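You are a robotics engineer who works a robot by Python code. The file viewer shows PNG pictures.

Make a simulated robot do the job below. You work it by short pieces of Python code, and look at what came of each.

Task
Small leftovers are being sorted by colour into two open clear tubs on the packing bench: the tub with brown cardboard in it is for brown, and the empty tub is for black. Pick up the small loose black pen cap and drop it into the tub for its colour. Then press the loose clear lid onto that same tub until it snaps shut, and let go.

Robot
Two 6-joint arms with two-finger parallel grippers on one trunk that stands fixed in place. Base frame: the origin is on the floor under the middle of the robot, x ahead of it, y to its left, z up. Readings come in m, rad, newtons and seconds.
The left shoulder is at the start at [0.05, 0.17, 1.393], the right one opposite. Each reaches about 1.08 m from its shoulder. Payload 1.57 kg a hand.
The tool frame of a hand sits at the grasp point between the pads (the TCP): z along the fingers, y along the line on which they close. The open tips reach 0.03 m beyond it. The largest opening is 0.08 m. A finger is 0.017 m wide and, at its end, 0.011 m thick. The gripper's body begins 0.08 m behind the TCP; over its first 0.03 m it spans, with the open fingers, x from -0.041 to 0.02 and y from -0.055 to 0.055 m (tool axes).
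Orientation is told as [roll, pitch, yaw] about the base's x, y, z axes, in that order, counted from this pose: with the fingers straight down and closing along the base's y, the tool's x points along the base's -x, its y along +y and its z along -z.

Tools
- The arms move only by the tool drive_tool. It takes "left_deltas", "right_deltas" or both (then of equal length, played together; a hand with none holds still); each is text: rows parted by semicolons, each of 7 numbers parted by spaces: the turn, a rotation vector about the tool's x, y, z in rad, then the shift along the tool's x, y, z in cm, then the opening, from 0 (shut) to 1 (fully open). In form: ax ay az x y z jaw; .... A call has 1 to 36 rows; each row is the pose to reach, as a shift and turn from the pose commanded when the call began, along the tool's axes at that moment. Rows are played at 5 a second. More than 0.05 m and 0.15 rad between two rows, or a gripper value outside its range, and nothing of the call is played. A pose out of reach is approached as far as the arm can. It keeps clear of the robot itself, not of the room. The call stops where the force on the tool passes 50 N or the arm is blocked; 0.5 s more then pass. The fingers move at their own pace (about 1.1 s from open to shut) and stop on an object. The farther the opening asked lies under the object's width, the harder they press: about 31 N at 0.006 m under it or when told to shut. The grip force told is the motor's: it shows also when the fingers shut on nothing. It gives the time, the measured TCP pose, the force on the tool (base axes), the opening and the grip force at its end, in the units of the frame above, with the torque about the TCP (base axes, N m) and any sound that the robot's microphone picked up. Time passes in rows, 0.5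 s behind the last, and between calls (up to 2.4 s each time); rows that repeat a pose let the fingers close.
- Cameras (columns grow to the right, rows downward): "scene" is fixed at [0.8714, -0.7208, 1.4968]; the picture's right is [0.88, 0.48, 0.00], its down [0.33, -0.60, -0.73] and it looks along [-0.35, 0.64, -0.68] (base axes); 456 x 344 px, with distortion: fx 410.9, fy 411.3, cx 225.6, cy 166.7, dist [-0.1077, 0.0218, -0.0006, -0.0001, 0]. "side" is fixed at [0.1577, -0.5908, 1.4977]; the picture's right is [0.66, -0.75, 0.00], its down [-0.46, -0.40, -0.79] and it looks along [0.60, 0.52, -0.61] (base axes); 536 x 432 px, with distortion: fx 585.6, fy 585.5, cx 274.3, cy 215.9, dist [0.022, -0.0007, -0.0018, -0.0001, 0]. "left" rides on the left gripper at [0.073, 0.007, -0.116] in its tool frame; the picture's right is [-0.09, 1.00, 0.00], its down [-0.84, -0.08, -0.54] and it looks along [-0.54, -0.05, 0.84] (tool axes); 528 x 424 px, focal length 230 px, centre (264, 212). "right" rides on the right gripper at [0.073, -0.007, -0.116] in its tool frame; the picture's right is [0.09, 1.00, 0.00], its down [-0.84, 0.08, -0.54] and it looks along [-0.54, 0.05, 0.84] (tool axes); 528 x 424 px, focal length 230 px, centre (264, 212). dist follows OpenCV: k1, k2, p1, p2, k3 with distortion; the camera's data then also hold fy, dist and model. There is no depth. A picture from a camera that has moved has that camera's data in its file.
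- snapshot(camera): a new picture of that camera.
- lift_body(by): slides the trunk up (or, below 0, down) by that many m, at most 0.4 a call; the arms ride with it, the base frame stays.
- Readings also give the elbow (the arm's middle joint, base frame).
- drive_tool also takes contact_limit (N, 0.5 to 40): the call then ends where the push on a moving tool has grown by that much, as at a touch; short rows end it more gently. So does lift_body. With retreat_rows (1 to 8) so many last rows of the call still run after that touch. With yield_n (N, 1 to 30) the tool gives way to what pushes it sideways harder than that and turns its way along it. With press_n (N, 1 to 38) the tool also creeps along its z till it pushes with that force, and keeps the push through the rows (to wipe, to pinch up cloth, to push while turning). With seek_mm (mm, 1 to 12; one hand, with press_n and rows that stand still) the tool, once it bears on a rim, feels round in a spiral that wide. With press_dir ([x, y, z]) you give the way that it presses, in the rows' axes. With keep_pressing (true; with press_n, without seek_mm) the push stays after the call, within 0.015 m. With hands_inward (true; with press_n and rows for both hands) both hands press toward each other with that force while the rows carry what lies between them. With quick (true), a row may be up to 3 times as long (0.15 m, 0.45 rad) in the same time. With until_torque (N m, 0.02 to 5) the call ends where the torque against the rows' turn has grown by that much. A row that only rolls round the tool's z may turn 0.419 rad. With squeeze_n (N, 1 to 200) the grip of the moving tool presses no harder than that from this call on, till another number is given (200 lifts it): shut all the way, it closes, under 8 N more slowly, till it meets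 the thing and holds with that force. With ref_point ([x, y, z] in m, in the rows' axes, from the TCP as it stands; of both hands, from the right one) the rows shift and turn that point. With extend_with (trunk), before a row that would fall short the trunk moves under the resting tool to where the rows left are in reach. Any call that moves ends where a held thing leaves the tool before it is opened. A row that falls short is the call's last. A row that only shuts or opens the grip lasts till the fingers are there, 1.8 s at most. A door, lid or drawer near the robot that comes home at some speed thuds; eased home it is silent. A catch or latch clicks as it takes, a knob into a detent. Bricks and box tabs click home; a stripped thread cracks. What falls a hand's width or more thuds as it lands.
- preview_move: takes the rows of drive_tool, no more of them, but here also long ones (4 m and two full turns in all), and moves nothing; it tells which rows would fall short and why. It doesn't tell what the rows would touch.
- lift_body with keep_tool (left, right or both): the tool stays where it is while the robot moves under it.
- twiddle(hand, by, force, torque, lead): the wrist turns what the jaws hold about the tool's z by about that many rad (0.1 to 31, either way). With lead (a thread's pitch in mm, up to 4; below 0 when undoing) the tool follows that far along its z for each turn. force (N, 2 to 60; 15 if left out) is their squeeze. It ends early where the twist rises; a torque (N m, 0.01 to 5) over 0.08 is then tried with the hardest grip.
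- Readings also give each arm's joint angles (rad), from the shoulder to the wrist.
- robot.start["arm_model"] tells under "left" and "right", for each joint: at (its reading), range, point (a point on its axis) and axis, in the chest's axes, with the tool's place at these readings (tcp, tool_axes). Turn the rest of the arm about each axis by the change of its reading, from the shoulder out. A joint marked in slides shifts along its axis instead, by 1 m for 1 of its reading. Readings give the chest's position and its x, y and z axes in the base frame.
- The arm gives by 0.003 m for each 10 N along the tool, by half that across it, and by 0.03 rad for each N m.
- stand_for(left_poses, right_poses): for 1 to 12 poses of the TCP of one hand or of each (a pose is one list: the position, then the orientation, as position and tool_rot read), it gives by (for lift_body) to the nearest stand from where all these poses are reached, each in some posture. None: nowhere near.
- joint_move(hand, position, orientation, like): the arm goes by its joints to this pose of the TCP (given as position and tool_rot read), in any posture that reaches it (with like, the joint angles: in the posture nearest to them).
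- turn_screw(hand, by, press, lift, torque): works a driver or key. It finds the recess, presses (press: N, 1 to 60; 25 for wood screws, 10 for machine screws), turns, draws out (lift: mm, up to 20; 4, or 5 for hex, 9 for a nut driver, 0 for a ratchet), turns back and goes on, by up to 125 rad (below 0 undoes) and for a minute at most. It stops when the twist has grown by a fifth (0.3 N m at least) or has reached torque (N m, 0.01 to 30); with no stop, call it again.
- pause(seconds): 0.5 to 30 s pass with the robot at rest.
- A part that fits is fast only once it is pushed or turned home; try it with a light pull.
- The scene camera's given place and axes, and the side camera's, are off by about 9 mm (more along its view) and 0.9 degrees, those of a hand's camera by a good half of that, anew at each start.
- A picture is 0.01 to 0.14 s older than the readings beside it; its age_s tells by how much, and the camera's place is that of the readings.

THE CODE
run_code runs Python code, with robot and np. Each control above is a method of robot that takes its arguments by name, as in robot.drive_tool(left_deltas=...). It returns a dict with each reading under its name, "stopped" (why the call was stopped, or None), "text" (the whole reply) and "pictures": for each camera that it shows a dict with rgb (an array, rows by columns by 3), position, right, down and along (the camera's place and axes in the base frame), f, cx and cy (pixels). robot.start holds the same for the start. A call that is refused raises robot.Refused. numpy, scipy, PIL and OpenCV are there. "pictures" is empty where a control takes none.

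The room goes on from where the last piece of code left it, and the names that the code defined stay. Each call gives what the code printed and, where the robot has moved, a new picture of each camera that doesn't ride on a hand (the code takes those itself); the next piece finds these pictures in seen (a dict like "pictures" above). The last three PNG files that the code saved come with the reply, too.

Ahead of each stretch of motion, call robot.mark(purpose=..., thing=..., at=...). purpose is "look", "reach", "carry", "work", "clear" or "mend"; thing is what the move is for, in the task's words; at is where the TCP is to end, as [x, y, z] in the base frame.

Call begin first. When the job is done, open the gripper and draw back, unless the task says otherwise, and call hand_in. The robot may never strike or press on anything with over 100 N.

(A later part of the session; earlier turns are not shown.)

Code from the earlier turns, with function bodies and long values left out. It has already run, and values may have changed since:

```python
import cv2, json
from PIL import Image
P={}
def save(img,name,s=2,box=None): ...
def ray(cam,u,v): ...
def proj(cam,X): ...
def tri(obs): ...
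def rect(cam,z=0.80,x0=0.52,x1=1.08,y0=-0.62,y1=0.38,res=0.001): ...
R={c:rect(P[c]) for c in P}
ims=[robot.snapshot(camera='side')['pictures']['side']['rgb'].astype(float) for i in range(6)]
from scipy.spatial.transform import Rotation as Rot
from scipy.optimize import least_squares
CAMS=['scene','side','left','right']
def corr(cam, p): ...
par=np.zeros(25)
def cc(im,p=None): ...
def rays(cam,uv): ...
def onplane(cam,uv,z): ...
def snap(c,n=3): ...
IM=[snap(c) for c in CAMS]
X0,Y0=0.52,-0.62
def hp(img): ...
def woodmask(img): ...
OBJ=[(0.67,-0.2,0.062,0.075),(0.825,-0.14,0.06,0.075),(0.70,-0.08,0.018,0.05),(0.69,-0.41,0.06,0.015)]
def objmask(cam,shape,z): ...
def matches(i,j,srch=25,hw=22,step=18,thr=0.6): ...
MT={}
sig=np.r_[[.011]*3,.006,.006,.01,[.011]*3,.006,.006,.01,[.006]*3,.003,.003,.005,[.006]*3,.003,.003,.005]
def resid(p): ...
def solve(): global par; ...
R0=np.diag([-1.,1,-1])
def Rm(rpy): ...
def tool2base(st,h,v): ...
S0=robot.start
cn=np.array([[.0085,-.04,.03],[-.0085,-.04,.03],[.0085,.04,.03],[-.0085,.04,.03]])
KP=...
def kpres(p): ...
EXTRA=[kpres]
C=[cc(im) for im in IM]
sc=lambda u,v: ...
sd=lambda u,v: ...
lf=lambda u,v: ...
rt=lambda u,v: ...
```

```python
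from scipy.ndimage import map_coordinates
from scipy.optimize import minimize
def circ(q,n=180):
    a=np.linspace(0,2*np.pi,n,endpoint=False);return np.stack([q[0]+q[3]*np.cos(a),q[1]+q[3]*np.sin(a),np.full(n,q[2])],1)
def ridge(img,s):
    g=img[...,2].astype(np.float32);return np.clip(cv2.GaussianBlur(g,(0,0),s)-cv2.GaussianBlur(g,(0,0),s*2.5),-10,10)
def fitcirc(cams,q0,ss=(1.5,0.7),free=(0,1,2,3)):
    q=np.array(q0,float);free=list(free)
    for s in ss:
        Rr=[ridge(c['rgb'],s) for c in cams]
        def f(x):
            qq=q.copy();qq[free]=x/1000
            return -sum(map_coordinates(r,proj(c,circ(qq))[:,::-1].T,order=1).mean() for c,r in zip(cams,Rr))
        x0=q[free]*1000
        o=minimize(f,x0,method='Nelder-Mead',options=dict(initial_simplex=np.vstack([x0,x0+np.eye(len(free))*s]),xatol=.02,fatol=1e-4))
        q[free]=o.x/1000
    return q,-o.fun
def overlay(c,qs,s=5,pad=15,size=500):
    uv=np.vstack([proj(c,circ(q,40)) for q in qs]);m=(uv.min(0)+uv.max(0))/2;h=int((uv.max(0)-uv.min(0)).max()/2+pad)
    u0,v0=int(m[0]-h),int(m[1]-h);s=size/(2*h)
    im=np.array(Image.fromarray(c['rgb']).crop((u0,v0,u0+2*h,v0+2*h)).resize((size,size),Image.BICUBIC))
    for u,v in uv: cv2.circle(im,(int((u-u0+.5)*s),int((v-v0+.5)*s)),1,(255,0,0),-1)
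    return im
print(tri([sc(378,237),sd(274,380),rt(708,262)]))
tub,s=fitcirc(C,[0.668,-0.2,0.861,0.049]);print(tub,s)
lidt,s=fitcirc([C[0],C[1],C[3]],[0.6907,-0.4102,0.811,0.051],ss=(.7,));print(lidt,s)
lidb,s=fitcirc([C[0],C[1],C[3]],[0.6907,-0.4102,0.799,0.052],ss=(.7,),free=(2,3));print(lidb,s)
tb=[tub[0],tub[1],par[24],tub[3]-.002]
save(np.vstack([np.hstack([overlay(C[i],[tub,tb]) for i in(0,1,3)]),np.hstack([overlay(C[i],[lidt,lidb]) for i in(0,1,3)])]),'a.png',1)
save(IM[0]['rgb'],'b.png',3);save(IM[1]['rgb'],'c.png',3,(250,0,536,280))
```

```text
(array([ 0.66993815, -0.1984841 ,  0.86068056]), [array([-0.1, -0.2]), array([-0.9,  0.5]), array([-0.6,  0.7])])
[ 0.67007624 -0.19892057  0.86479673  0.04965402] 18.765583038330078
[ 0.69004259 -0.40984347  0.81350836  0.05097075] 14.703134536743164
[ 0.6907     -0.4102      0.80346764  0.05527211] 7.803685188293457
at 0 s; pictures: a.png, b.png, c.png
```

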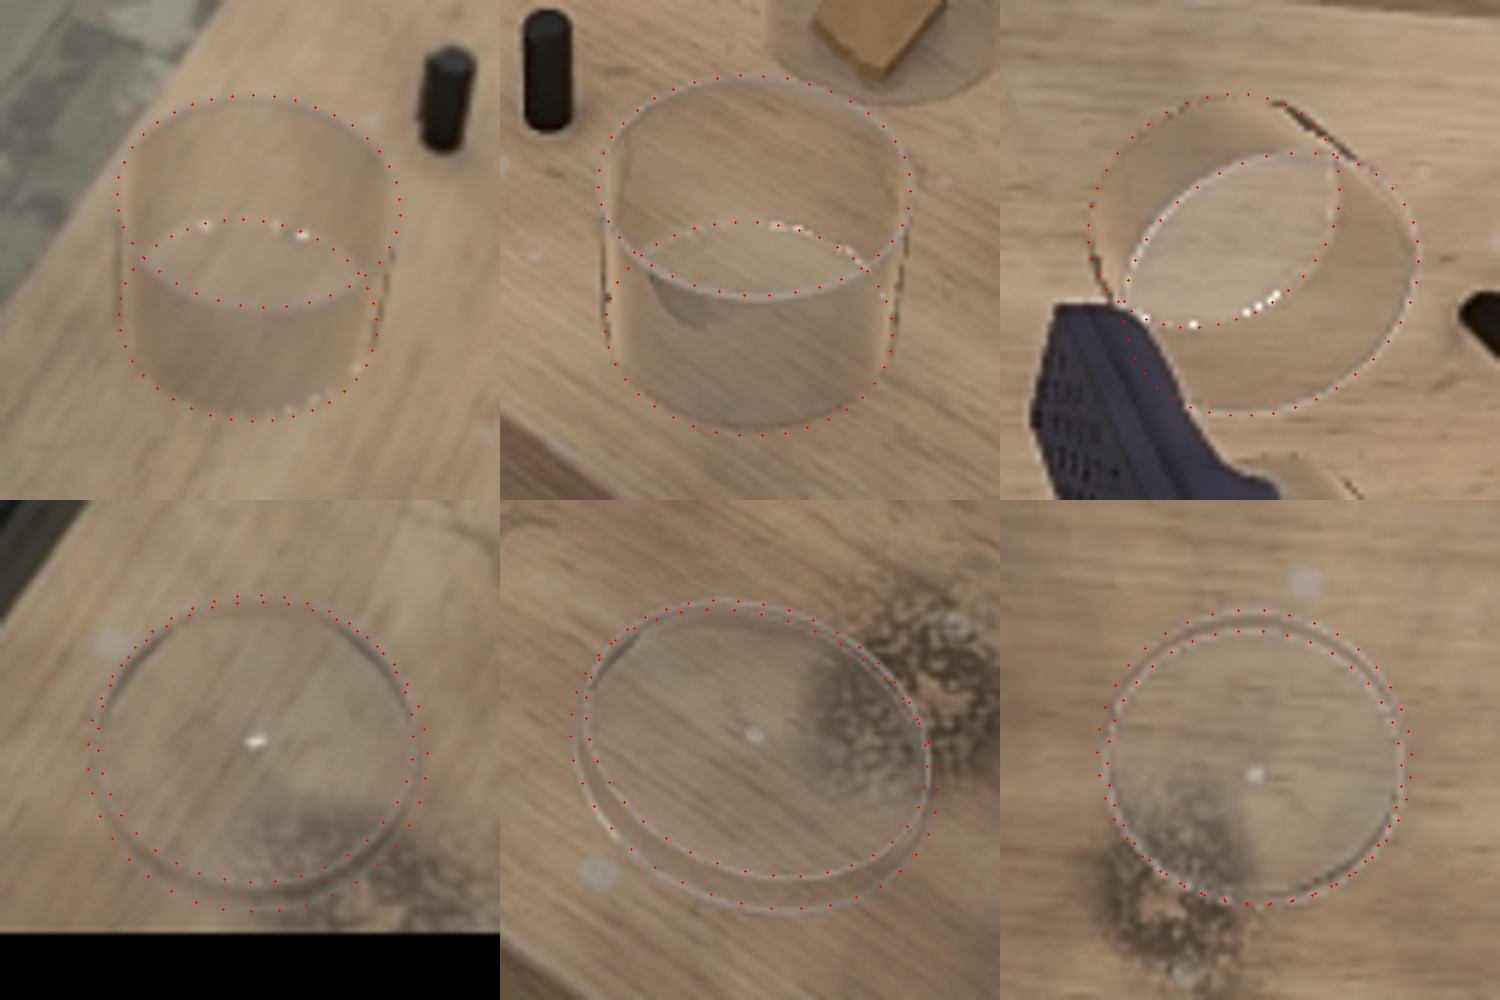

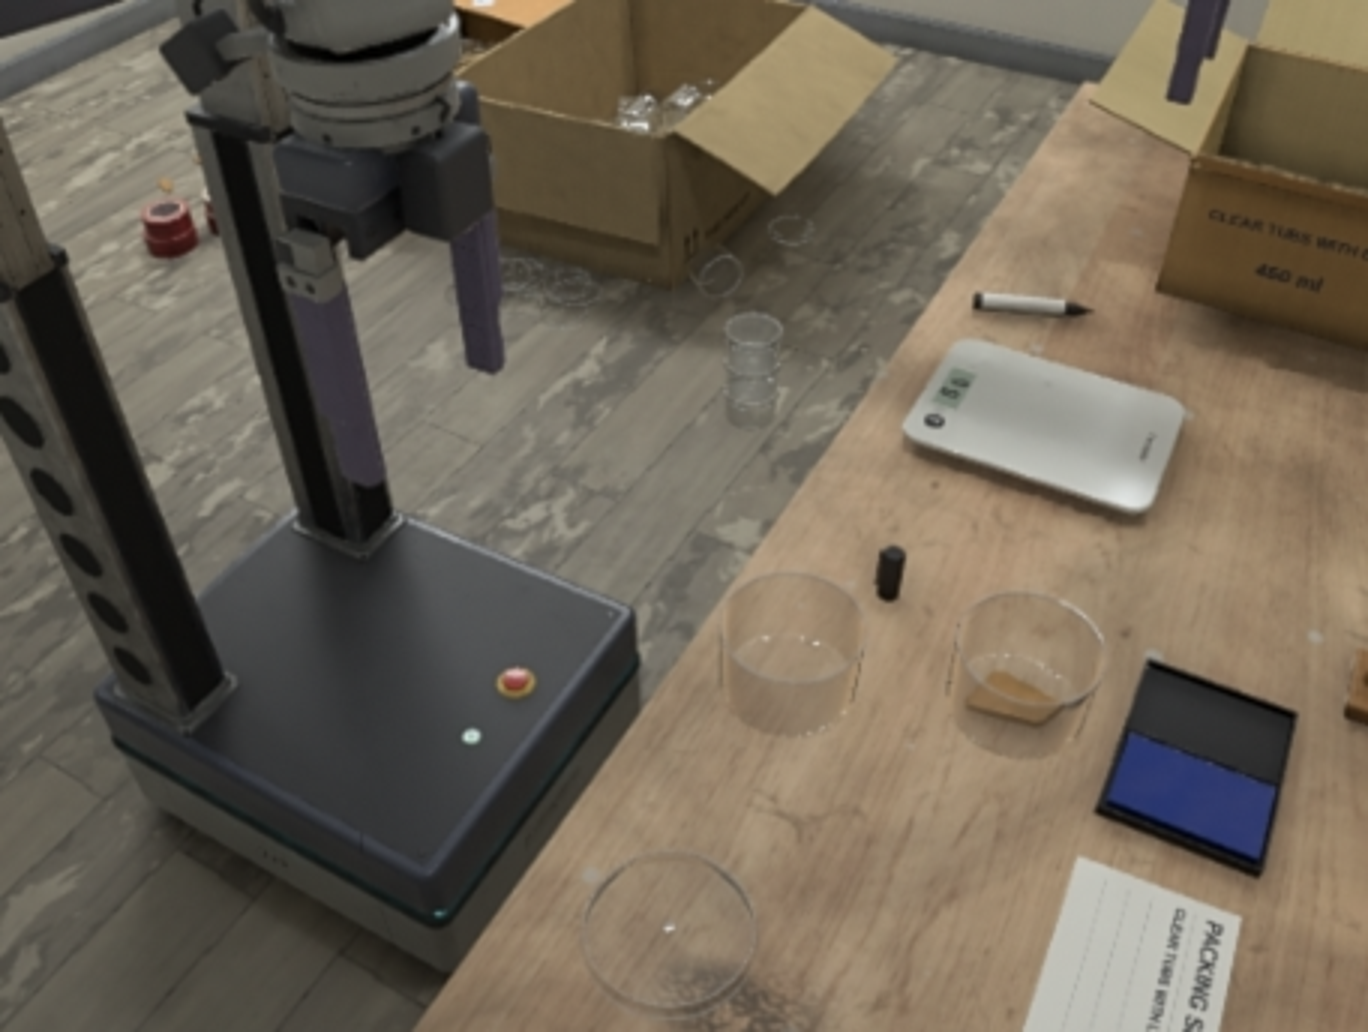

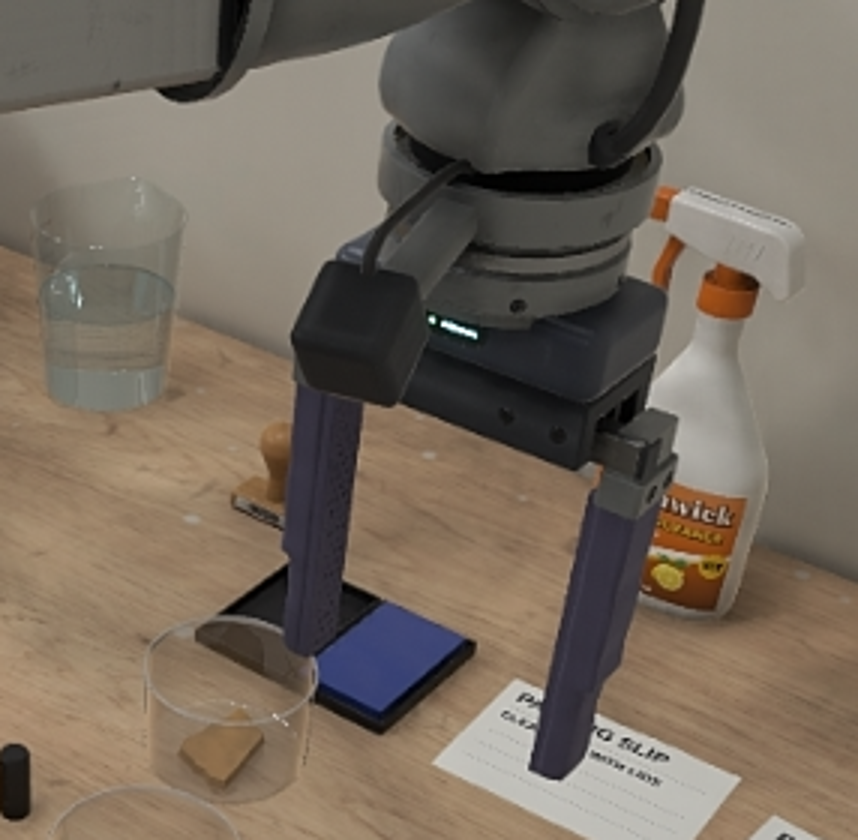

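```python
def row(p0,Rc,p,Rn,j):
    return ' '.join('%.4f'%v for v in np.r_[Rot.from_matrix(Rc.T@Rn).as_rotvec(),100*Rc.T@(np.array(p)-p0),j])
print(robot.preview_move(left_deltas='0 0 0 0 0 1 1; 0 0 0 0 0 3 1; 0 0 0 0 0 5 1; 0 0 0 0 0 10 1; 0 0 0 0 0 30 1')['text'])
d='0 0 0 0 0 1 1; 0 0 0 0 0 3 1; 0 0 0 0 0 5 1; 0 0 0 0 0 10 1; 0 0 0 0 0 30 1'
r=robot.preview_move(left_deltas=d,right_deltas=d);print(r)
print(robot.stand_for(left_poses=[[0.70,-0.08,0.84,0,0,0]]))
print(robot.stand_for(left_poses=[[0.70,-0.08,0.84,0,0,0],[0.70,-0.08,0.92,0,0,0]]))
print([m for m in dir(robot) if not m.startswith('_')])
```

```text
left hand would fall short: row 1, 2, 3, 4, 5 (row 1: the arm can't take that pose from this posture; short by 0.01 m and 0.0 rad; the last pose is in reach with the trunk moved by -0.3 m; with extend_with the robot looks for a place from which the rows are in reach)
{'stopped': None, 'text': "left hand would fall short: row 1, 2, 3, 4, 5 (row 1: the arm can't take that pose from this posture; short by 0.01 m and 0.0 rad; the last pose is in reach with the trunk moved by -0.3 m; with extend_with the robot looks for a place from which the rows are in reach)\nright hand would fall short: row 1, 2, 3, 4, 5 (row 1: the arm can't take that pose from this posture; short by 0.01 m and 0.0 rad; the last pose is in reach with the trunk moved by -0.3 m; with extend_with the robot looks for a place from which the rows are in reach)", 'left hand would fall short': "row 1, 2, 3, 4, 5 (row 1: the arm can't take that pose from this posture; short by 0.01 m and 0.0 rad; the last pose is in reach with the trunk moved by -0.3 m; with extend_with the robot looks for a place from which the rows are in reach)", 'right hand would fall short': "row 1, 2, 3, 4, 5 (row 1: the arm can't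 take that pose from this posture; short by 0.01 m and 0.0 rad; the last pose is in reach with the trunk moved by -0.3 m; with extend_with the robot looks for a place from which the rows are in reach)", 'pictures': {}}
{'stopped': None, 'text': 'by: None', 'by': None, 'pictures': {}}
{'stopped': None, 'text': 'by: None', 'by': None, 'pictures': {}}
['Refused', 'start']
at 0 s; pictures: scene, side
```

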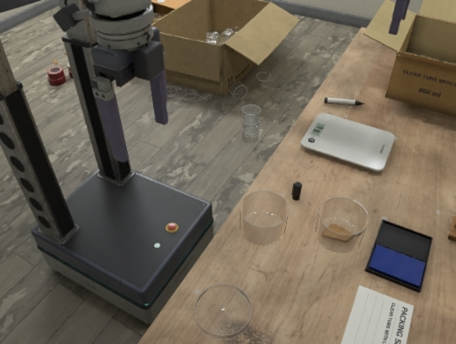

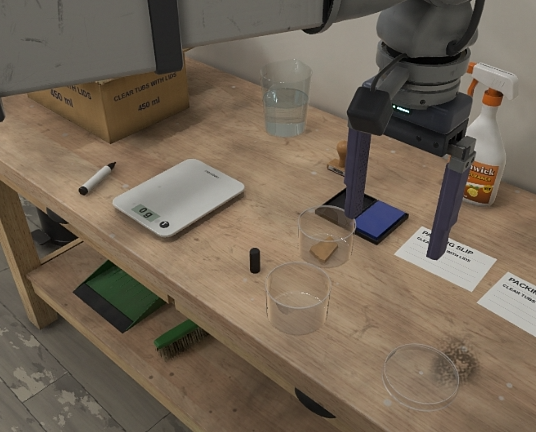

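```python
ez=np.array([0,0,1.])
CMD={'left':[np.array([0.7932,0.17,1.1725]),R0.copy(),1.0],'right':[np.array([0.5593,-0.3959,1.1725]),R0.copy(),1.0]}
WZ=1.3925; L=0.22
def side_pose(ctr,ang,dist,tilt):
    u=np.array([np.cos(np.radians(ang)),np.sin(np.radians(ang)),0]);t=np.radians(tilt)
    z=-np.cos(t)*ez-np.sin(t)*u;x=np.cos(t)*u-np.sin(t)*ez
    Rn=np.stack([x,np.cross(z,x),z],1)
    p=np.array([ctr[0],ctr[1],0])+u*(dist+0.03*np.sin(t)+0.0085*np.cos(t));p[2]=WZ+L*z[2]
    return p,Rn
for name,ctr,dist in [('lid',lidt,0.044),('tub',tub,0.044),('press',tub,0.018)]:
  for ang in (70,):
    for tilt in (0,4,8,12,16,20):
        pl,Rl=side_pose(ctr,ang,dist,tilt);pr,Rr=side_pose(ctr,ang+180,dist,tilt)
        r=robot.preview_move(left_deltas=row(*CMD['left'][:2],pl,Rl,.6),right_deltas=row(*CMD['right'][:2],pr,Rr,.6))
        print(name,ang,tilt,round(np.linalg.norm(pl-L*Rl[:,2]-pr+L*Rr[:,2]),3),r['text'][:330])
```

```text
lid 70 0 0.105 every row is in reach
lid 70 4 0.14 every row is in reach
lid 70 8 0.174 every row is in reach
lid 70 12 0.209 every row is in reach
lid 70 16 0.242 every row is in reach
lid 70 20 0.275 right hand would fall short: row 1 (row 1: the arm can't take that pose from this posture; short by 0.097 m and 0.925 rad; another posture of the arm reaches the last pose; with extend_with the robot looks for a place from which the rows are in reach)
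tub 70 0 0.105 every row is in reach
tub 70 4 0.14 every row is in reach
tub 70 8 0.174 every row is in reach
tub 70 12 0.209 every row is in reach
tub 70 16 0.242 every row is in reach
tub 70 20 0.275 right hand would fall short: row 1 (row 1: the arm can't take that pose from this posture; short by 0.121 m and 0.925 rad; another posture of the arm reaches the last pose; with extend_with the robot looks for a place from which the rows are in reach)
press 70 0 0.053 left hand would fall short: row 1 (row 1: the arm would meet the other arm; short by 0.013 m and 0.07 rad; another posture of the arm reaches the last pose; with extend_with the robot looks for a place from which the rows are in reach)
right hand would fall short: row 1 (row 1: the arm would meet the other arm; short by 0.007 m 
press 70 4 0.088 every row is in reach
press 70 8 0.122 every row is in reach
press 70 12 0.157 every row is in reach
press 70 16 0.19 every row is in reach
press 70 20 0.223 right hand would fall short: row 1 (row 1: the arm can't take that pose from this posture; short by 0.139 m and 0.925 rad; another posture of the arm reaches the last pose; with extend_with the robot looks for a place from which the rows are in reach)
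at 0 s; pictures: scene, side
```

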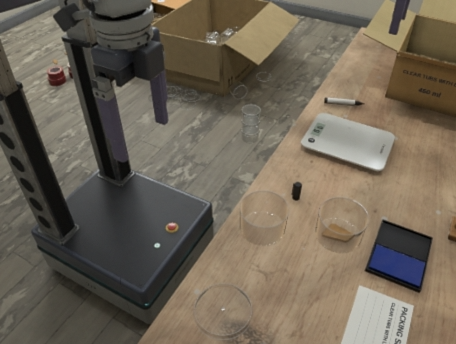

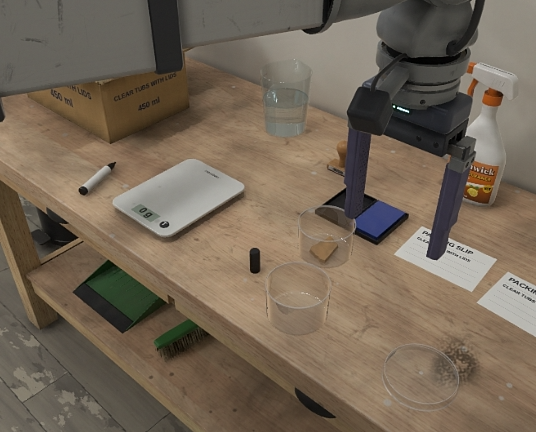

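```python
def plan(h,p,Rn,j,n,hold=0):
    p0,Rc,j0=CMD[h];rv=Rot.from_matrix(Rc.T@Rn).as_rotvec();rows=[]
    for k in range(1,n+1):
        t=k/n;s=t*t*(3-2*t)
        Rk=Rc@Rot.from_rotvec(rv*s).as_matrix();pk=p0+(np.array(p)-p0)*s;pk[2]=p0[2]+L*(Rk[2,2]-Rc[2,2])
        rows.append(row(p0,Rc,pk,Rk,j))
    return '; '.join(rows+[rows[-1]]*hold),[pk,Rk,j]
LAST=None
def show(r):
    global LAST
    LAST=r;print(r['text'])
def go(n,hold=0,left=None,right=None,check=True,**kw):
    a={};new={}
    for h,t in(('left',left),('right',right)):
        if t is not None: a[h+'_deltas'],new[h]=plan(h,*t,n,hold)
    if check:
        tx=robot.preview_move(**a)['text']
        assert 'every row' in tx,tx
    r=robot.drive_tool(**a,**kw);CMD.update(new);show(r);return r
def lift(by,**kw):
    global WZ
    r=robot.lift_body(by=by,**kw)
    WZ+=by
    for h in CMD: CMD[h][0]=CMD[h][0]+[0,0,by]
    show(r);return r
cap=np.array([0.6997,-0.0803]);lid=np.array([0.6905,-0.4101]);ANG=70;TILT=6
robot.mark(purpose='reach',thing='black pen cap',at=[0.6997,-0.0803,0.845])
r=go(10,left=(np.r_[cap,0],R0,0.55),right=(*side_pose(lid,ANG+180,0.057,TILT),0.625))
for c in ['left','right']: IM.append(snap(c))
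save(IM[-2]['rgb'],'a.png',2);save(IM[-1]['rgb'],'b.png',2)
```

```text
Traceback (most recent call last):
  File "code9", line 29, in <module>
    r=go(10,left=(np.r_[cap,0],R0,0.55),right=(*side_pose(lid,ANG+180,0.057,TILT),0.625))
  File "code9", line 20, in go
    r=robot.drive_tool(**a,**kw);CMD.update(new);show(r);return r
Refused: row 4 steps farther than a row can; nothing moved
at 0 s; pictures: scene, side
```

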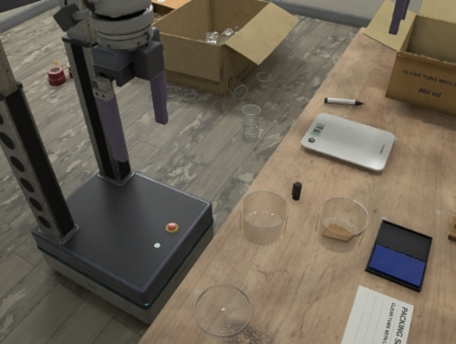

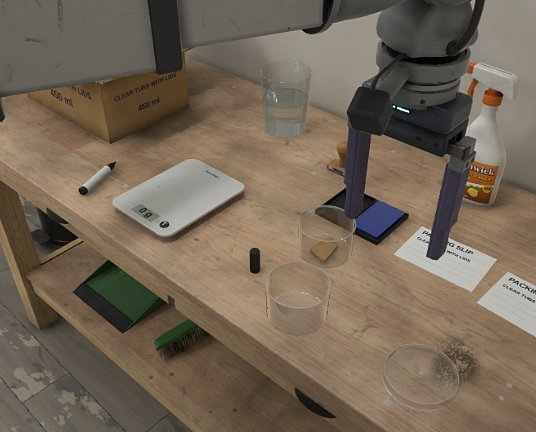

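```python
r=go(13,left=(np.r_[cap,0],R0,0.55),right=(*side_pose(lid,ANG+180,0.057,TILT),0.625))
print(CMD)
for c in ['left','right']: IM.append(snap(c))
save(IM[-2]['rgb'],'a.png',2);save(IM[-1]['rgb'],'b.png',2)
```

```text
time_s: 3.6
left_position: [0.6996, -0.0795, 1.1713]
left_tool_rot: [0.002, 0.003, 0.0]
left_wrist_force: [0.5, -1.4, 0.4]
left_ft_torque: [0.02, -0.05, -0.01]
left_grip_width: 0.0439
left_grasp_force: 0.0
left_joint angles: [-0.367, 0.0, 0.14, 0.155, 0.0, -1.571, 0.367]
left_elbow: [0.6037, -0.0461, 1.3931]
right_position: [0.6656, -0.474, 1.1726]
right_tool_rot: [-0.007, -0.106, 1.221]
right_wrist_force: [-0.8, 0.6, 0.8]
right_ft_torque: [0.01, 0.0, 0.01]
right_grip_width: 0.0502
right_grasp_force: 0.1
right_joint angles: [0.492, 0.0, 0.145, 0.145, 0.105, -1.581, -1.712]
right_elbow: [0.5692, -0.4489, 1.3918]
left joints allow a turn about the tool's z of: [3.316, -2.618]
right joints allow a turn about the tool's z of: [4.712, -1.222]
trunk travel left (down, up): [-0.898, 0.072]
chest position: [0.0008, -0.0011, 1.3917]
chest axes: [[1.0, 0.0, -0.0006], [0.0, 1.0, 0.0008], [0.0006, -0.0008, 1.0]]
{'left': [array([ 0.6997, -0.0803,  1.1725]), array([[-1.,  0.,  0.],
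       [ 0.,  1.,  0.],
       [ 0.,  0., -1.]]), 0.55], 'right': [array([ 0.66704108, -0.47455285,  1.17370518]), array([[-3.40146521e-01, -9.39692621e-01,  3.57508400e-02],
       [-9.34544886e-01,  3.42020143e-01,  9.82246256e-02],
       [-1.04528463e-01,  1.38777878e-17, -9.94521895e-01]]), 0.625]}
at 4 s; pictures: scene, side, a.png, b.png
```

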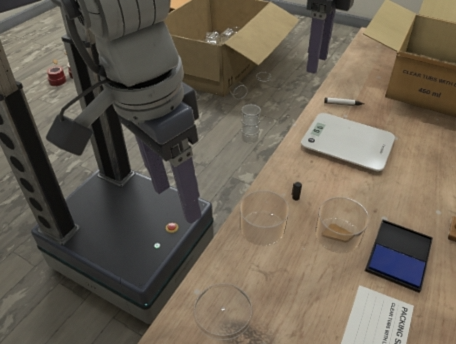

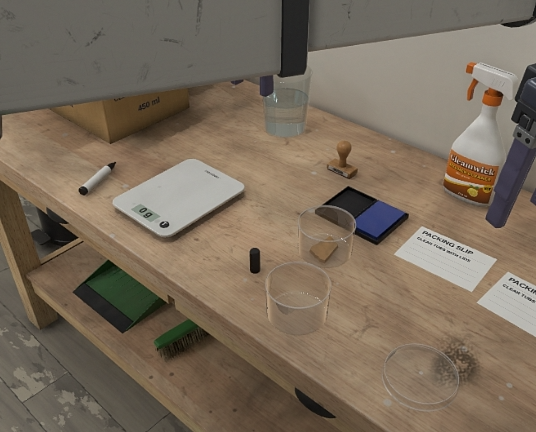

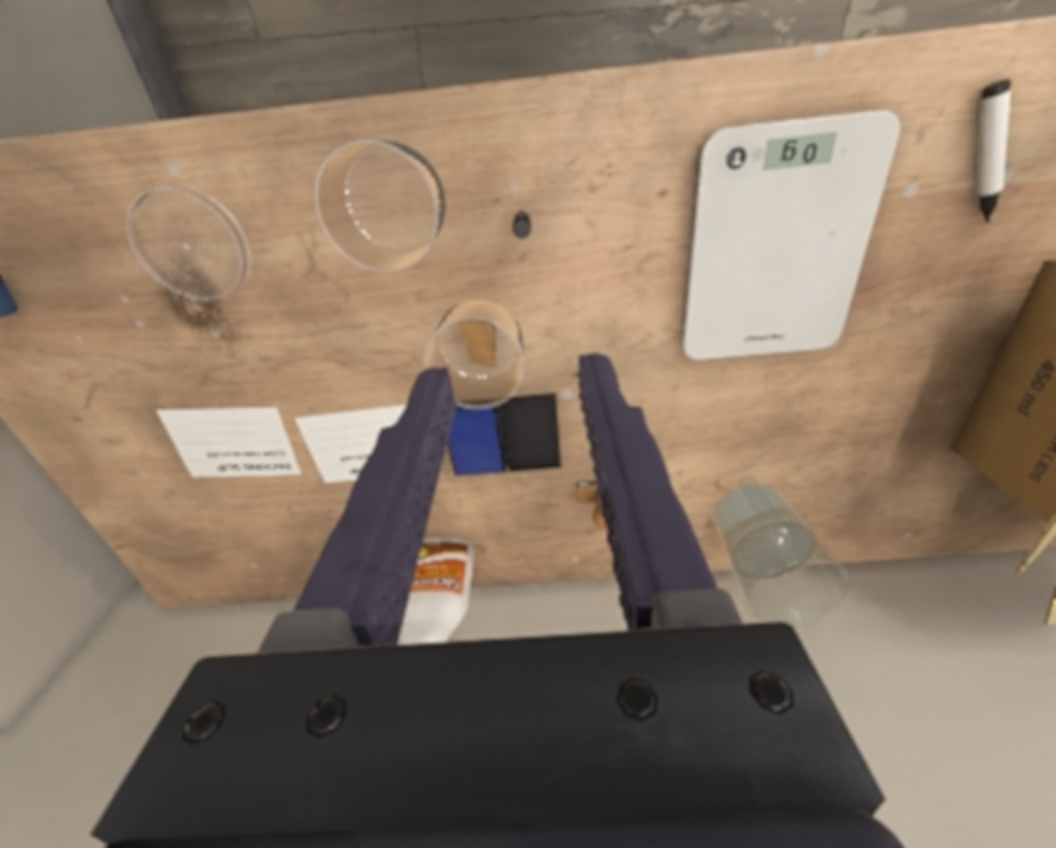

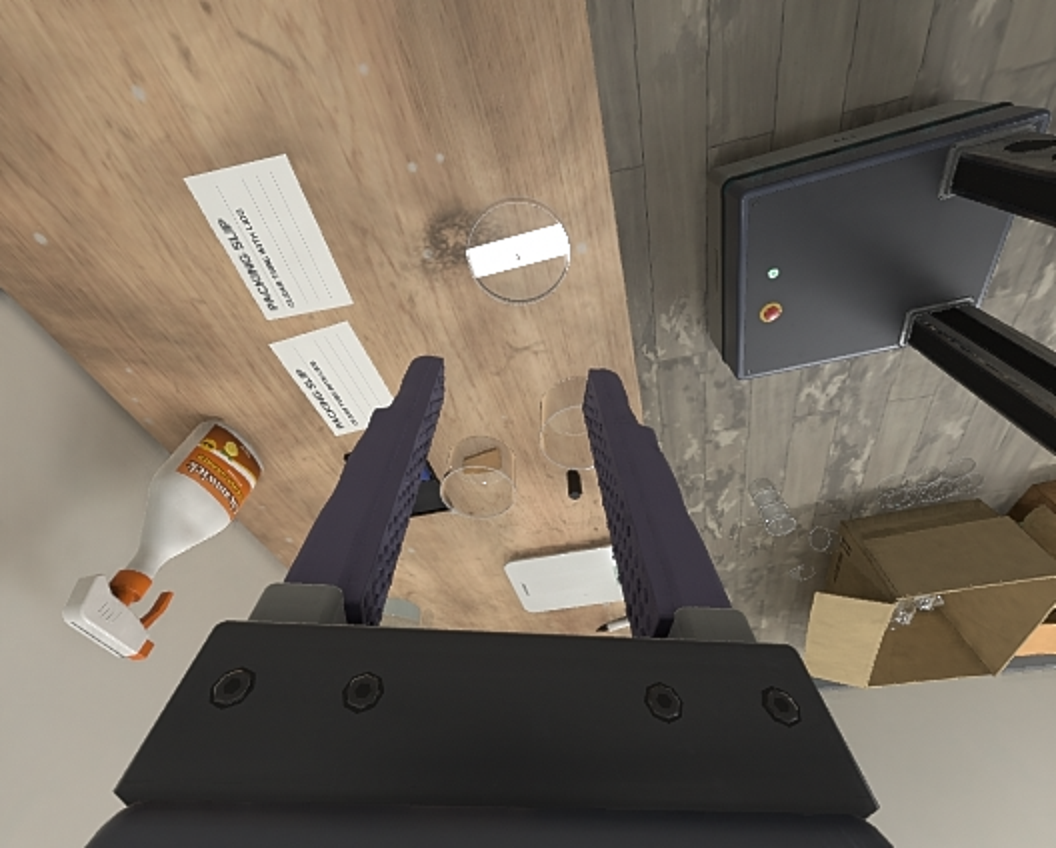

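```python
def cc(im,p=None):
    p=par if p is None else p
    k=CAMS.index(im['name']);q=p[6*k:6*k+6].copy()
    i=im.get('idx')
    if i is not None and i>=2 and 25+6*(i-1)<=len(p): q=q+p[25+6*(i-2):25+6*(i-1)]
    return corr(im,q)
def resid(p):
    C=[cc(im,p) for im in IM];out=[]
    for (i,j),m in MT.items():
        if len(m)==0: continue
        d=(onplane(C[i],m[:,:2],p[24])-onplane(C[j],m[:,2:],p[24]))[:,:2].ravel()/0.001
        out.append(np.sign(d)*np.sqrt(np.log1p(d*d)))
    for f in EXTRA: out.append(f(p))
    out.append(p[:24]/sig);out.append((p[25:].reshape(-1,6)/[.0015,.0015,.0015,.0005,.0005,.0005]).ravel())
    return np.concatenate(out)
def update(new,against,srch=6,**kw):
    global par,C
    for i,im in enumerate(IM): im['idx']=i
    par=np.r_[par,np.zeros(25+6*(len(IM)-2)-len(par))]
    for j in new:
        for i in against:
            if i<j: MT[i,j]=matches(i,j,srch=srch,**kw)
    solve();C=[cc(im) for im in IM];print(np.round(par[25:].reshape(-1,6)*1000,1))
update([4,5],[0,1,2,3,4])
def report():
    print('lid ctr',tri([sc(212,637),sd(764,731),rt(194,224)])[0])
    print('cap top',tri([sc(511,138),sd(99,243),rt(930,327),lf(208,136)])[0])
    print('cap bot',tri([sc(504,190),sd(100,320),rt(886,288),lf(233,138)])[0])
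    print('tub',fitcirc(C[:5],tub,ss=(.8,)))
report()
```

```text
[[ 6.4 -3.7  1.8 -1.3  8.6 -0.1]
 [-1.7 -2.6 -6.8  7.   2.9  1.4]
 [ 0.7  5.3  5.   3.8 -0.2 -0.6]
 [-0.1 10.3  8.5  4.  -1.4 -3.3]] 0.7985030165825447 0.0005010779590815845
{(0, 1): (189, 0.17), (0, 2): (126, 0.18), (0, 3): (174, 0.26), (1, 2): (191, 0.19), (1, 3): (292, 0.23), (2, 3): (196, 0.31), (0, 4): (154, 0.26), (1, 4): (264, 0.25), (2, 4): (219, 0.24), (3, 4): (319, 0.36), (0, 5): (144, 0.32), (1, 5): (216, 0.28), (2, 5): (183, 0.45), (3, 5): (271, 0.3), (4, 5): (325, 0.43)}
[[ 0.1 -0.8 -1.4  0.4  1.   0. ]
 [ 1.1 -0.5  0.5  0.3 -0.3 -0.9]
 [-0.1  1.1  1.7 -0.3 -1.  -0. ]
 [-1.1  1.2  0.1 -0.2  0.2  0.9]]
lid ctr [ 0.69074796 -0.41002887  0.8110103 ]
cap top [ 0.69929364 -0.07979862  0.8417064 ]
cap bot [ 0.69990066 -0.08082234  0.80032426]
tub (array([ 0.67013   , -0.19891407,  0.86499212,  0.04951375]), np.float64(26.197093963623047))
at 4 s; pictures: none, as the robot has not moved
```

```python
robot.mark(purpose='reach',thing='black pen cap',at=[0.6997,-0.0803,0.846])
r=lift(-0.326)
for c in ['left','right']: IM.append(snap(c))
save(IM[-2]['rgb'],'a.png',2);save(IM[-1]['rgb'],'b.png',2)
```

```text
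time_s: 7.6
left_position: [0.699, -0.0799, 0.846]
left_tool_rot: [0.002, 0.003, 0.0]
left_wrist_force: [-0.1, -0.6, 0.3]
left_ft_torque: [-0.01, -0.01, 0.03]
left_grip_width: 0.0439
left_grasp_force: 0.0
left_joint angles: [-0.367, 0.0, 0.14, 0.155, 0.0, -1.571, 0.367]
left_elbow: [0.6069, -0.0441, 1.0671]
right_position: [0.6667, -0.4753, 0.847]
right_tool_rot: [0.003, -0.106, 1.221]
right_wrist_force: [-0.2, -0.6, 0.3]
right_ft_torque: [0.03, -0.03, -0.02]
right_grip_width: 0.0502
right_grasp_force: 0.0
right_joint angles: [0.492, 0.0, 0.145, 0.145, 0.103, -1.588, -1.71]
right_elbow: [0.57, -0.4468, 1.0685]
trunk travel left (down, up): [-0.572, 0.398]
chest position: [0.0009, -0.0008, 1.0666]
chest axes: [[1.0, 0.0, -0.0007], [0.0, 1.0, 0.0008], [0.0007, -0.0008, 1.0]]
at 8 s; pictures: scene, side, a.png, b.png
```

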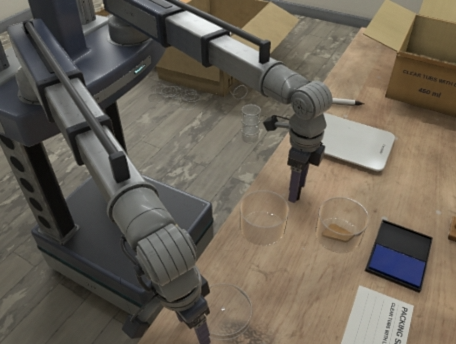

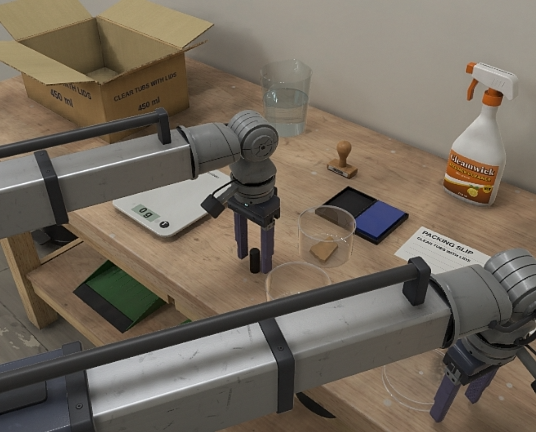

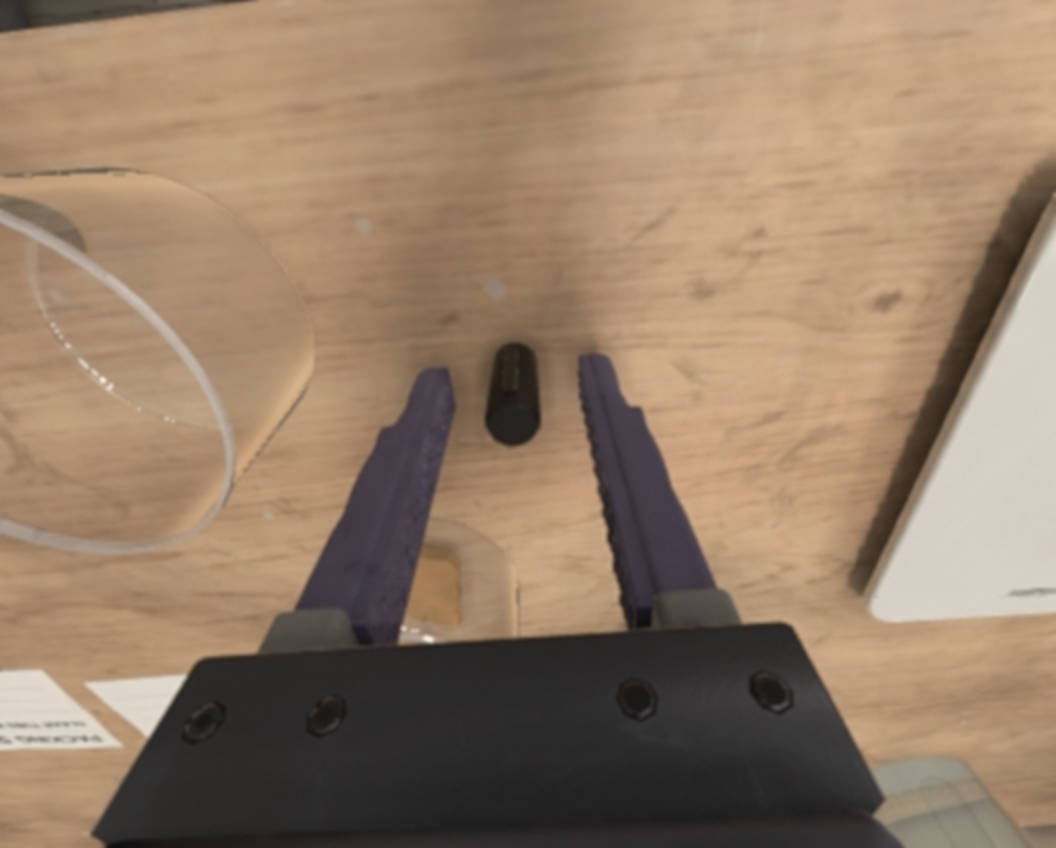

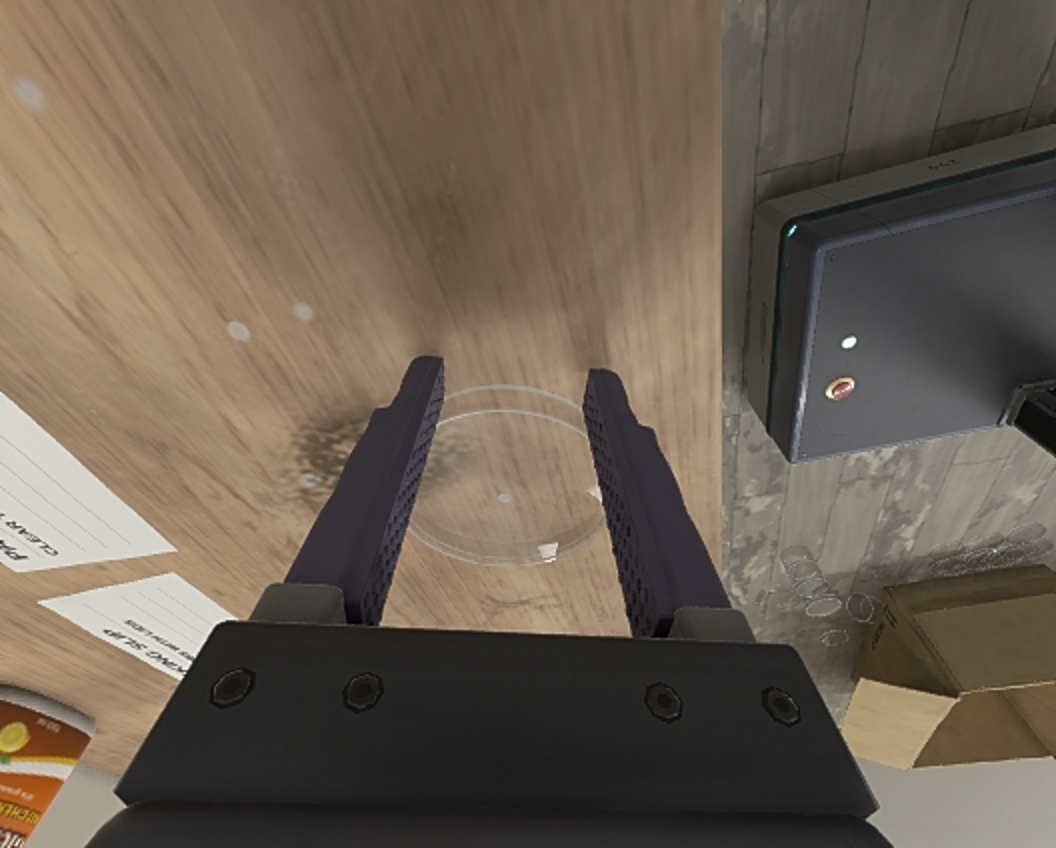

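```python
print(onplane(cc(IM[6]),[[512/2-.5,420/2-.5]],0.8417))
r=go(1,left=(CMD['left'][0],R0,0.0),check=False,squeeze_n=12)
assert 0.009<r['left_grip_width']<0.022
robot.mark(purpose='carry',thing='black pen cap',at=[0.6997,-0.0803,0.928])
r=lift(0.082)
for c in ['left','right']: IM.append(snap(c))
save(IM[-2]['rgb'],'a.png',2);save(IM[-1]['rgb'],'b.png',2)
```

```text
[[ 0.6996619  -0.08053404  0.8417    ]]
time_s: 9.6
left_position: [0.699, -0.0802, 0.8463]
left_tool_rot: [0.002, 0.004, 0.0]
left_wrist_force: [0.1, 0.3, -0.3]
left_mean force: [-0.13, 0.09, -0.11]
left_ft_torque: [0.02, 0.02, 0.01]
left_grip_width: 0.0182
left_grasp_force: 11.9
left_joint angles: [-0.367, 0.0, 0.14, 0.157, 0.0, -1.573, 0.367]
left_elbow: [0.6061, -0.0417, 1.07]
right_position: [0.6665, -0.4753, 0.8473]
right_tool_rot: [0.003, -0.105, 1.221]
right_wrist_force: [-0.3, 0.5, 0.5]
right_mean force: [0.0, -0.04, -0.01]
right_ft_torque: [0.01, -0.03, 0.01]
right_grip_width: 0.0502
right_grasp_force: 0.0
right_joint angles: [0.492, 0.0, 0.145, 0.145, 0.103, -1.588, -1.71]
right_elbow: [0.5686, -0.4461, 1.069]
left joints allow a turn about the tool's z of: [3.316, -2.618]
trunk travel left (down, up): [-0.572, 0.398]
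chest position: [0.0009, -0.0008, 1.0669]
chest axes: [[1.0, 0.0, -0.0006], [0.0, 1.0, 0.0008], [0.0006, -0.0008, 1.0]]
time_s: 11.0
left_position: [0.7006, -0.0802, 0.9276]
left_tool_rot: [0.002, 0.004, 0.0]
left_wrist_force: [0.0, 0.0, -0.3]
left_ft_torque: [0.02, -0.01, -0.03]
left_grip_width: 0.0182
left_grasp_force: 11.3
left_joint angles: [-0.367, 0.0, 0.14, 0.157, 0.0, -1.573, 0.367]
left_elbow: [0.6075, -0.0421, 1.1533]
right_position: [0.6661, -0.4745, 0.9313]
right_tool_rot: [0.003, -0.105, 1.221]
right_wrist_force: [-0.2, -0.2, -0.1]
right_ft_torque: [0.04, 0.0, 0.0]
right_grip_width: 0.0502
right_grasp_force: 0.0
right_joint angles: [0.492, 0.0, 0.145, 0.145, 0.103, -1.588, -1.712]
right_elbow: [0.5717, -0.45, 1.1476]
trunk travel left (down, up): [-0.654, 0.316]
chest position: [-0.0004, 0.0003, 1.1496]
chest axes: [[1.0, 0.0, -0.0004], [0.0, 1.0, 0.0007], [0.0004, -0.0007, 1.0]]
at 11 s; pictures: scene, side, a.png, b.png
```

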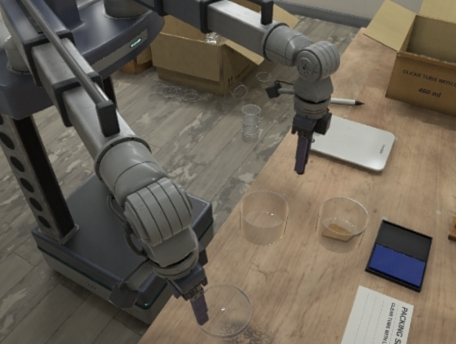

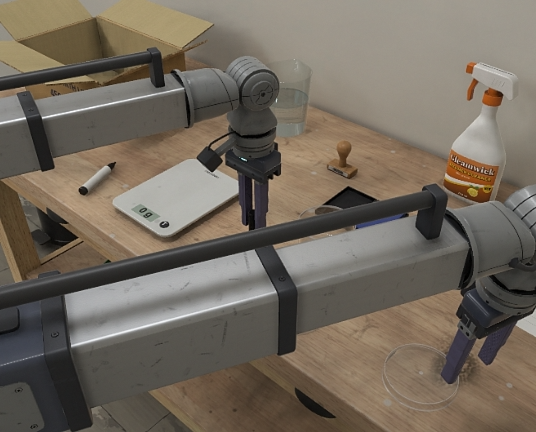

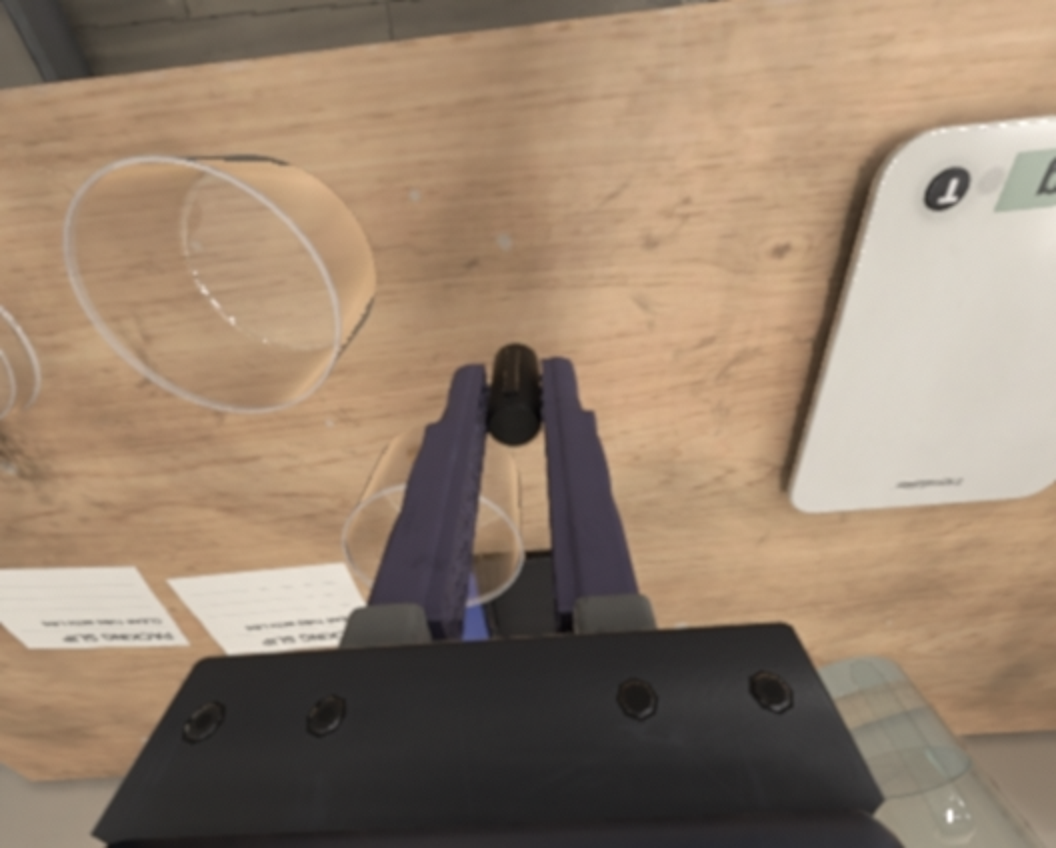

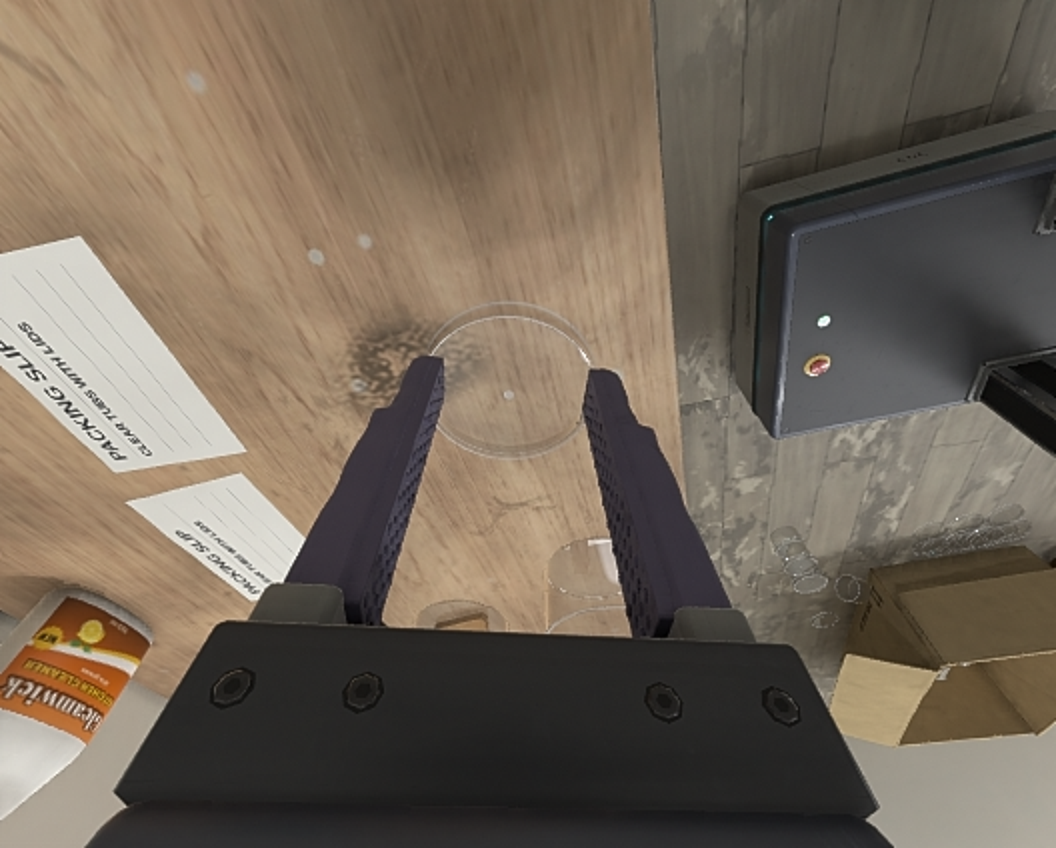

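```python
robot.mark(purpose='carry',thing='black pen cap',at=[0.670,-0.199,0.868])
r=go(9,left=(np.array([0.670,-0.199,0]),Rm([0,0,np.radians(-48)]),0.0))
IM.append(snap('left'))
assert r['stopped'] is None and np.linalg.norm(np.array(r['left_position'][:2])-[0.670,-0.199])<0.004
r=lift(-0.06)
assert r['stopped'] is None
r=go(1,left=(CMD['left'][0],CMD['left'][1],0.45),check=False)
IM.append(snap('left'))
save(IM[-2]['rgb'],'a.png',2);save(IM[-1]['rgb'],'b.png',2)
```

```text
time_s: 13.1
left_position: [0.6691, -0.1987, 0.9288]
left_tool_rot: [0.003, 0.002, -0.835]
left_wrist_force: [-0.3, 0.6, -0.2]
left_ft_torque: [0.01, -0.02, -0.03]
left_grip_width: 0.0182
left_grasp_force: 11.6
left_joint angles: [-0.538, 0.0, 0.152, 0.168, -0.003, -1.571, -0.297]
left_elbow: [0.5826, -0.1465, 1.1485]
right_position: [0.6663, -0.4754, 0.9298]
right_tool_rot: [0.003, -0.105, 1.221]
right_wrist_force: [0.6, -0.7, -0.2]
right_ft_torque: [0.02, -0.02, -0.01]
right_grip_width: 0.0502
right_grasp_force: 0.0
right_joint angles: [0.492, 0.0, 0.145, 0.145, 0.103, -1.588, -1.71]
right_elbow: [0.5673, -0.4505, 1.1478]
left joints allow a turn about the tool's z of: [2.618, -3.316]
trunk travel left (down, up): [-0.654, 0.316]
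chest position: [-0.0005, -0.0002, 1.1479]
chest axes: [[1.0, 0.0, -0.0006], [0.0, 1.0, 0.001], [0.0006, -0.001, 1.0]]
time_s: 14.4
left_position: [0.6692, -0.1993, 0.8677]
left_tool_rot: [0.002, 0.002, -0.843]
left_wrist_force: [-0.2, -0.6, 0.7]
left_ft_torque: [0.0, 0.02, 0.02]
left_grip_width: 0.0182
left_grasp_force: 11.9
left_joint angles: [-0.538, 0.0, 0.152, 0.168, -0.003, -1.573, -0.304]
left_elbow: [0.5801, -0.1449, 1.0896]
right_position: [0.6647, -0.4743, 0.8694]
right_tool_rot: [0.003, -0.105, 1.221]
right_wrist_force: [0.7, 0.2, -0.6]
right_ft_torque: [0.0, 0.0, -0.01]
right_grip_width: 0.0502
right_grasp_force: 0.0
right_joint angles: [0.492, 0.0, 0.145, 0.145, 0.103, -1.588, -1.71]
right_elbow: [0.5698, -0.448, 1.0874]
trunk travel left (down, up): [-0.594, 0.376]
chest position: [0.0004, -0.0004, 1.0888]
chest axes: [[1.0, 0.0, -0.0005], [0.0, 1.0, 0.0009], [0.0005, -0.0009, 1.0]]
time_s: 15.2
left_position: [0.6693, -0.1993, 0.8676]
left_tool_rot: [0.002, 0.002, -0.843]
left_wrist_force: [-0.1, 0.4, 0.7]
left_mean force: [0.21, -0.05, -0.03]
left_ft_torque: [-0.03, -0.03, -0.01]
left_grip_width: 0.036
left_grasp_force: 0.1
left_joint angles: [-0.538, 0.0, 0.152, 0.168, -0.003, -1.573, -0.304]
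left_elbow: [0.5821, -0.1494, 1.0882]
right_position: [0.6647, -0.4744, 0.8692]
right_tool_rot: [0.003, -0.105, 1.221]
right_wrist_force: [0.3, -0.7, -0.2]
right_mean force: [0.01, 0.27, 0.0]
right_ft_torque: [-0.02, -0.01, 0.03]
right_grip_width: 0.0502
right_grasp_force: 0.0
right_joint angles: [0.492, 0.0, 0.145, 0.145, 0.103, -1.588, -1.71]
right_elbow: [0.5698, -0.448, 1.0874]
left joints allow a turn about the tool's z of: [2.618, -3.316]
trunk travel left (down, up): [-0.594, 0.376]
chest position: [0.0005, -0.0004, 1.0888]
chest axes: [[1.0, 0.0, -0.0006], [0.0, 1.0, 0.001], [0.0006, -0.001, 1.0]]
at 15 s; pictures: scene, side, a.png, b.png
```

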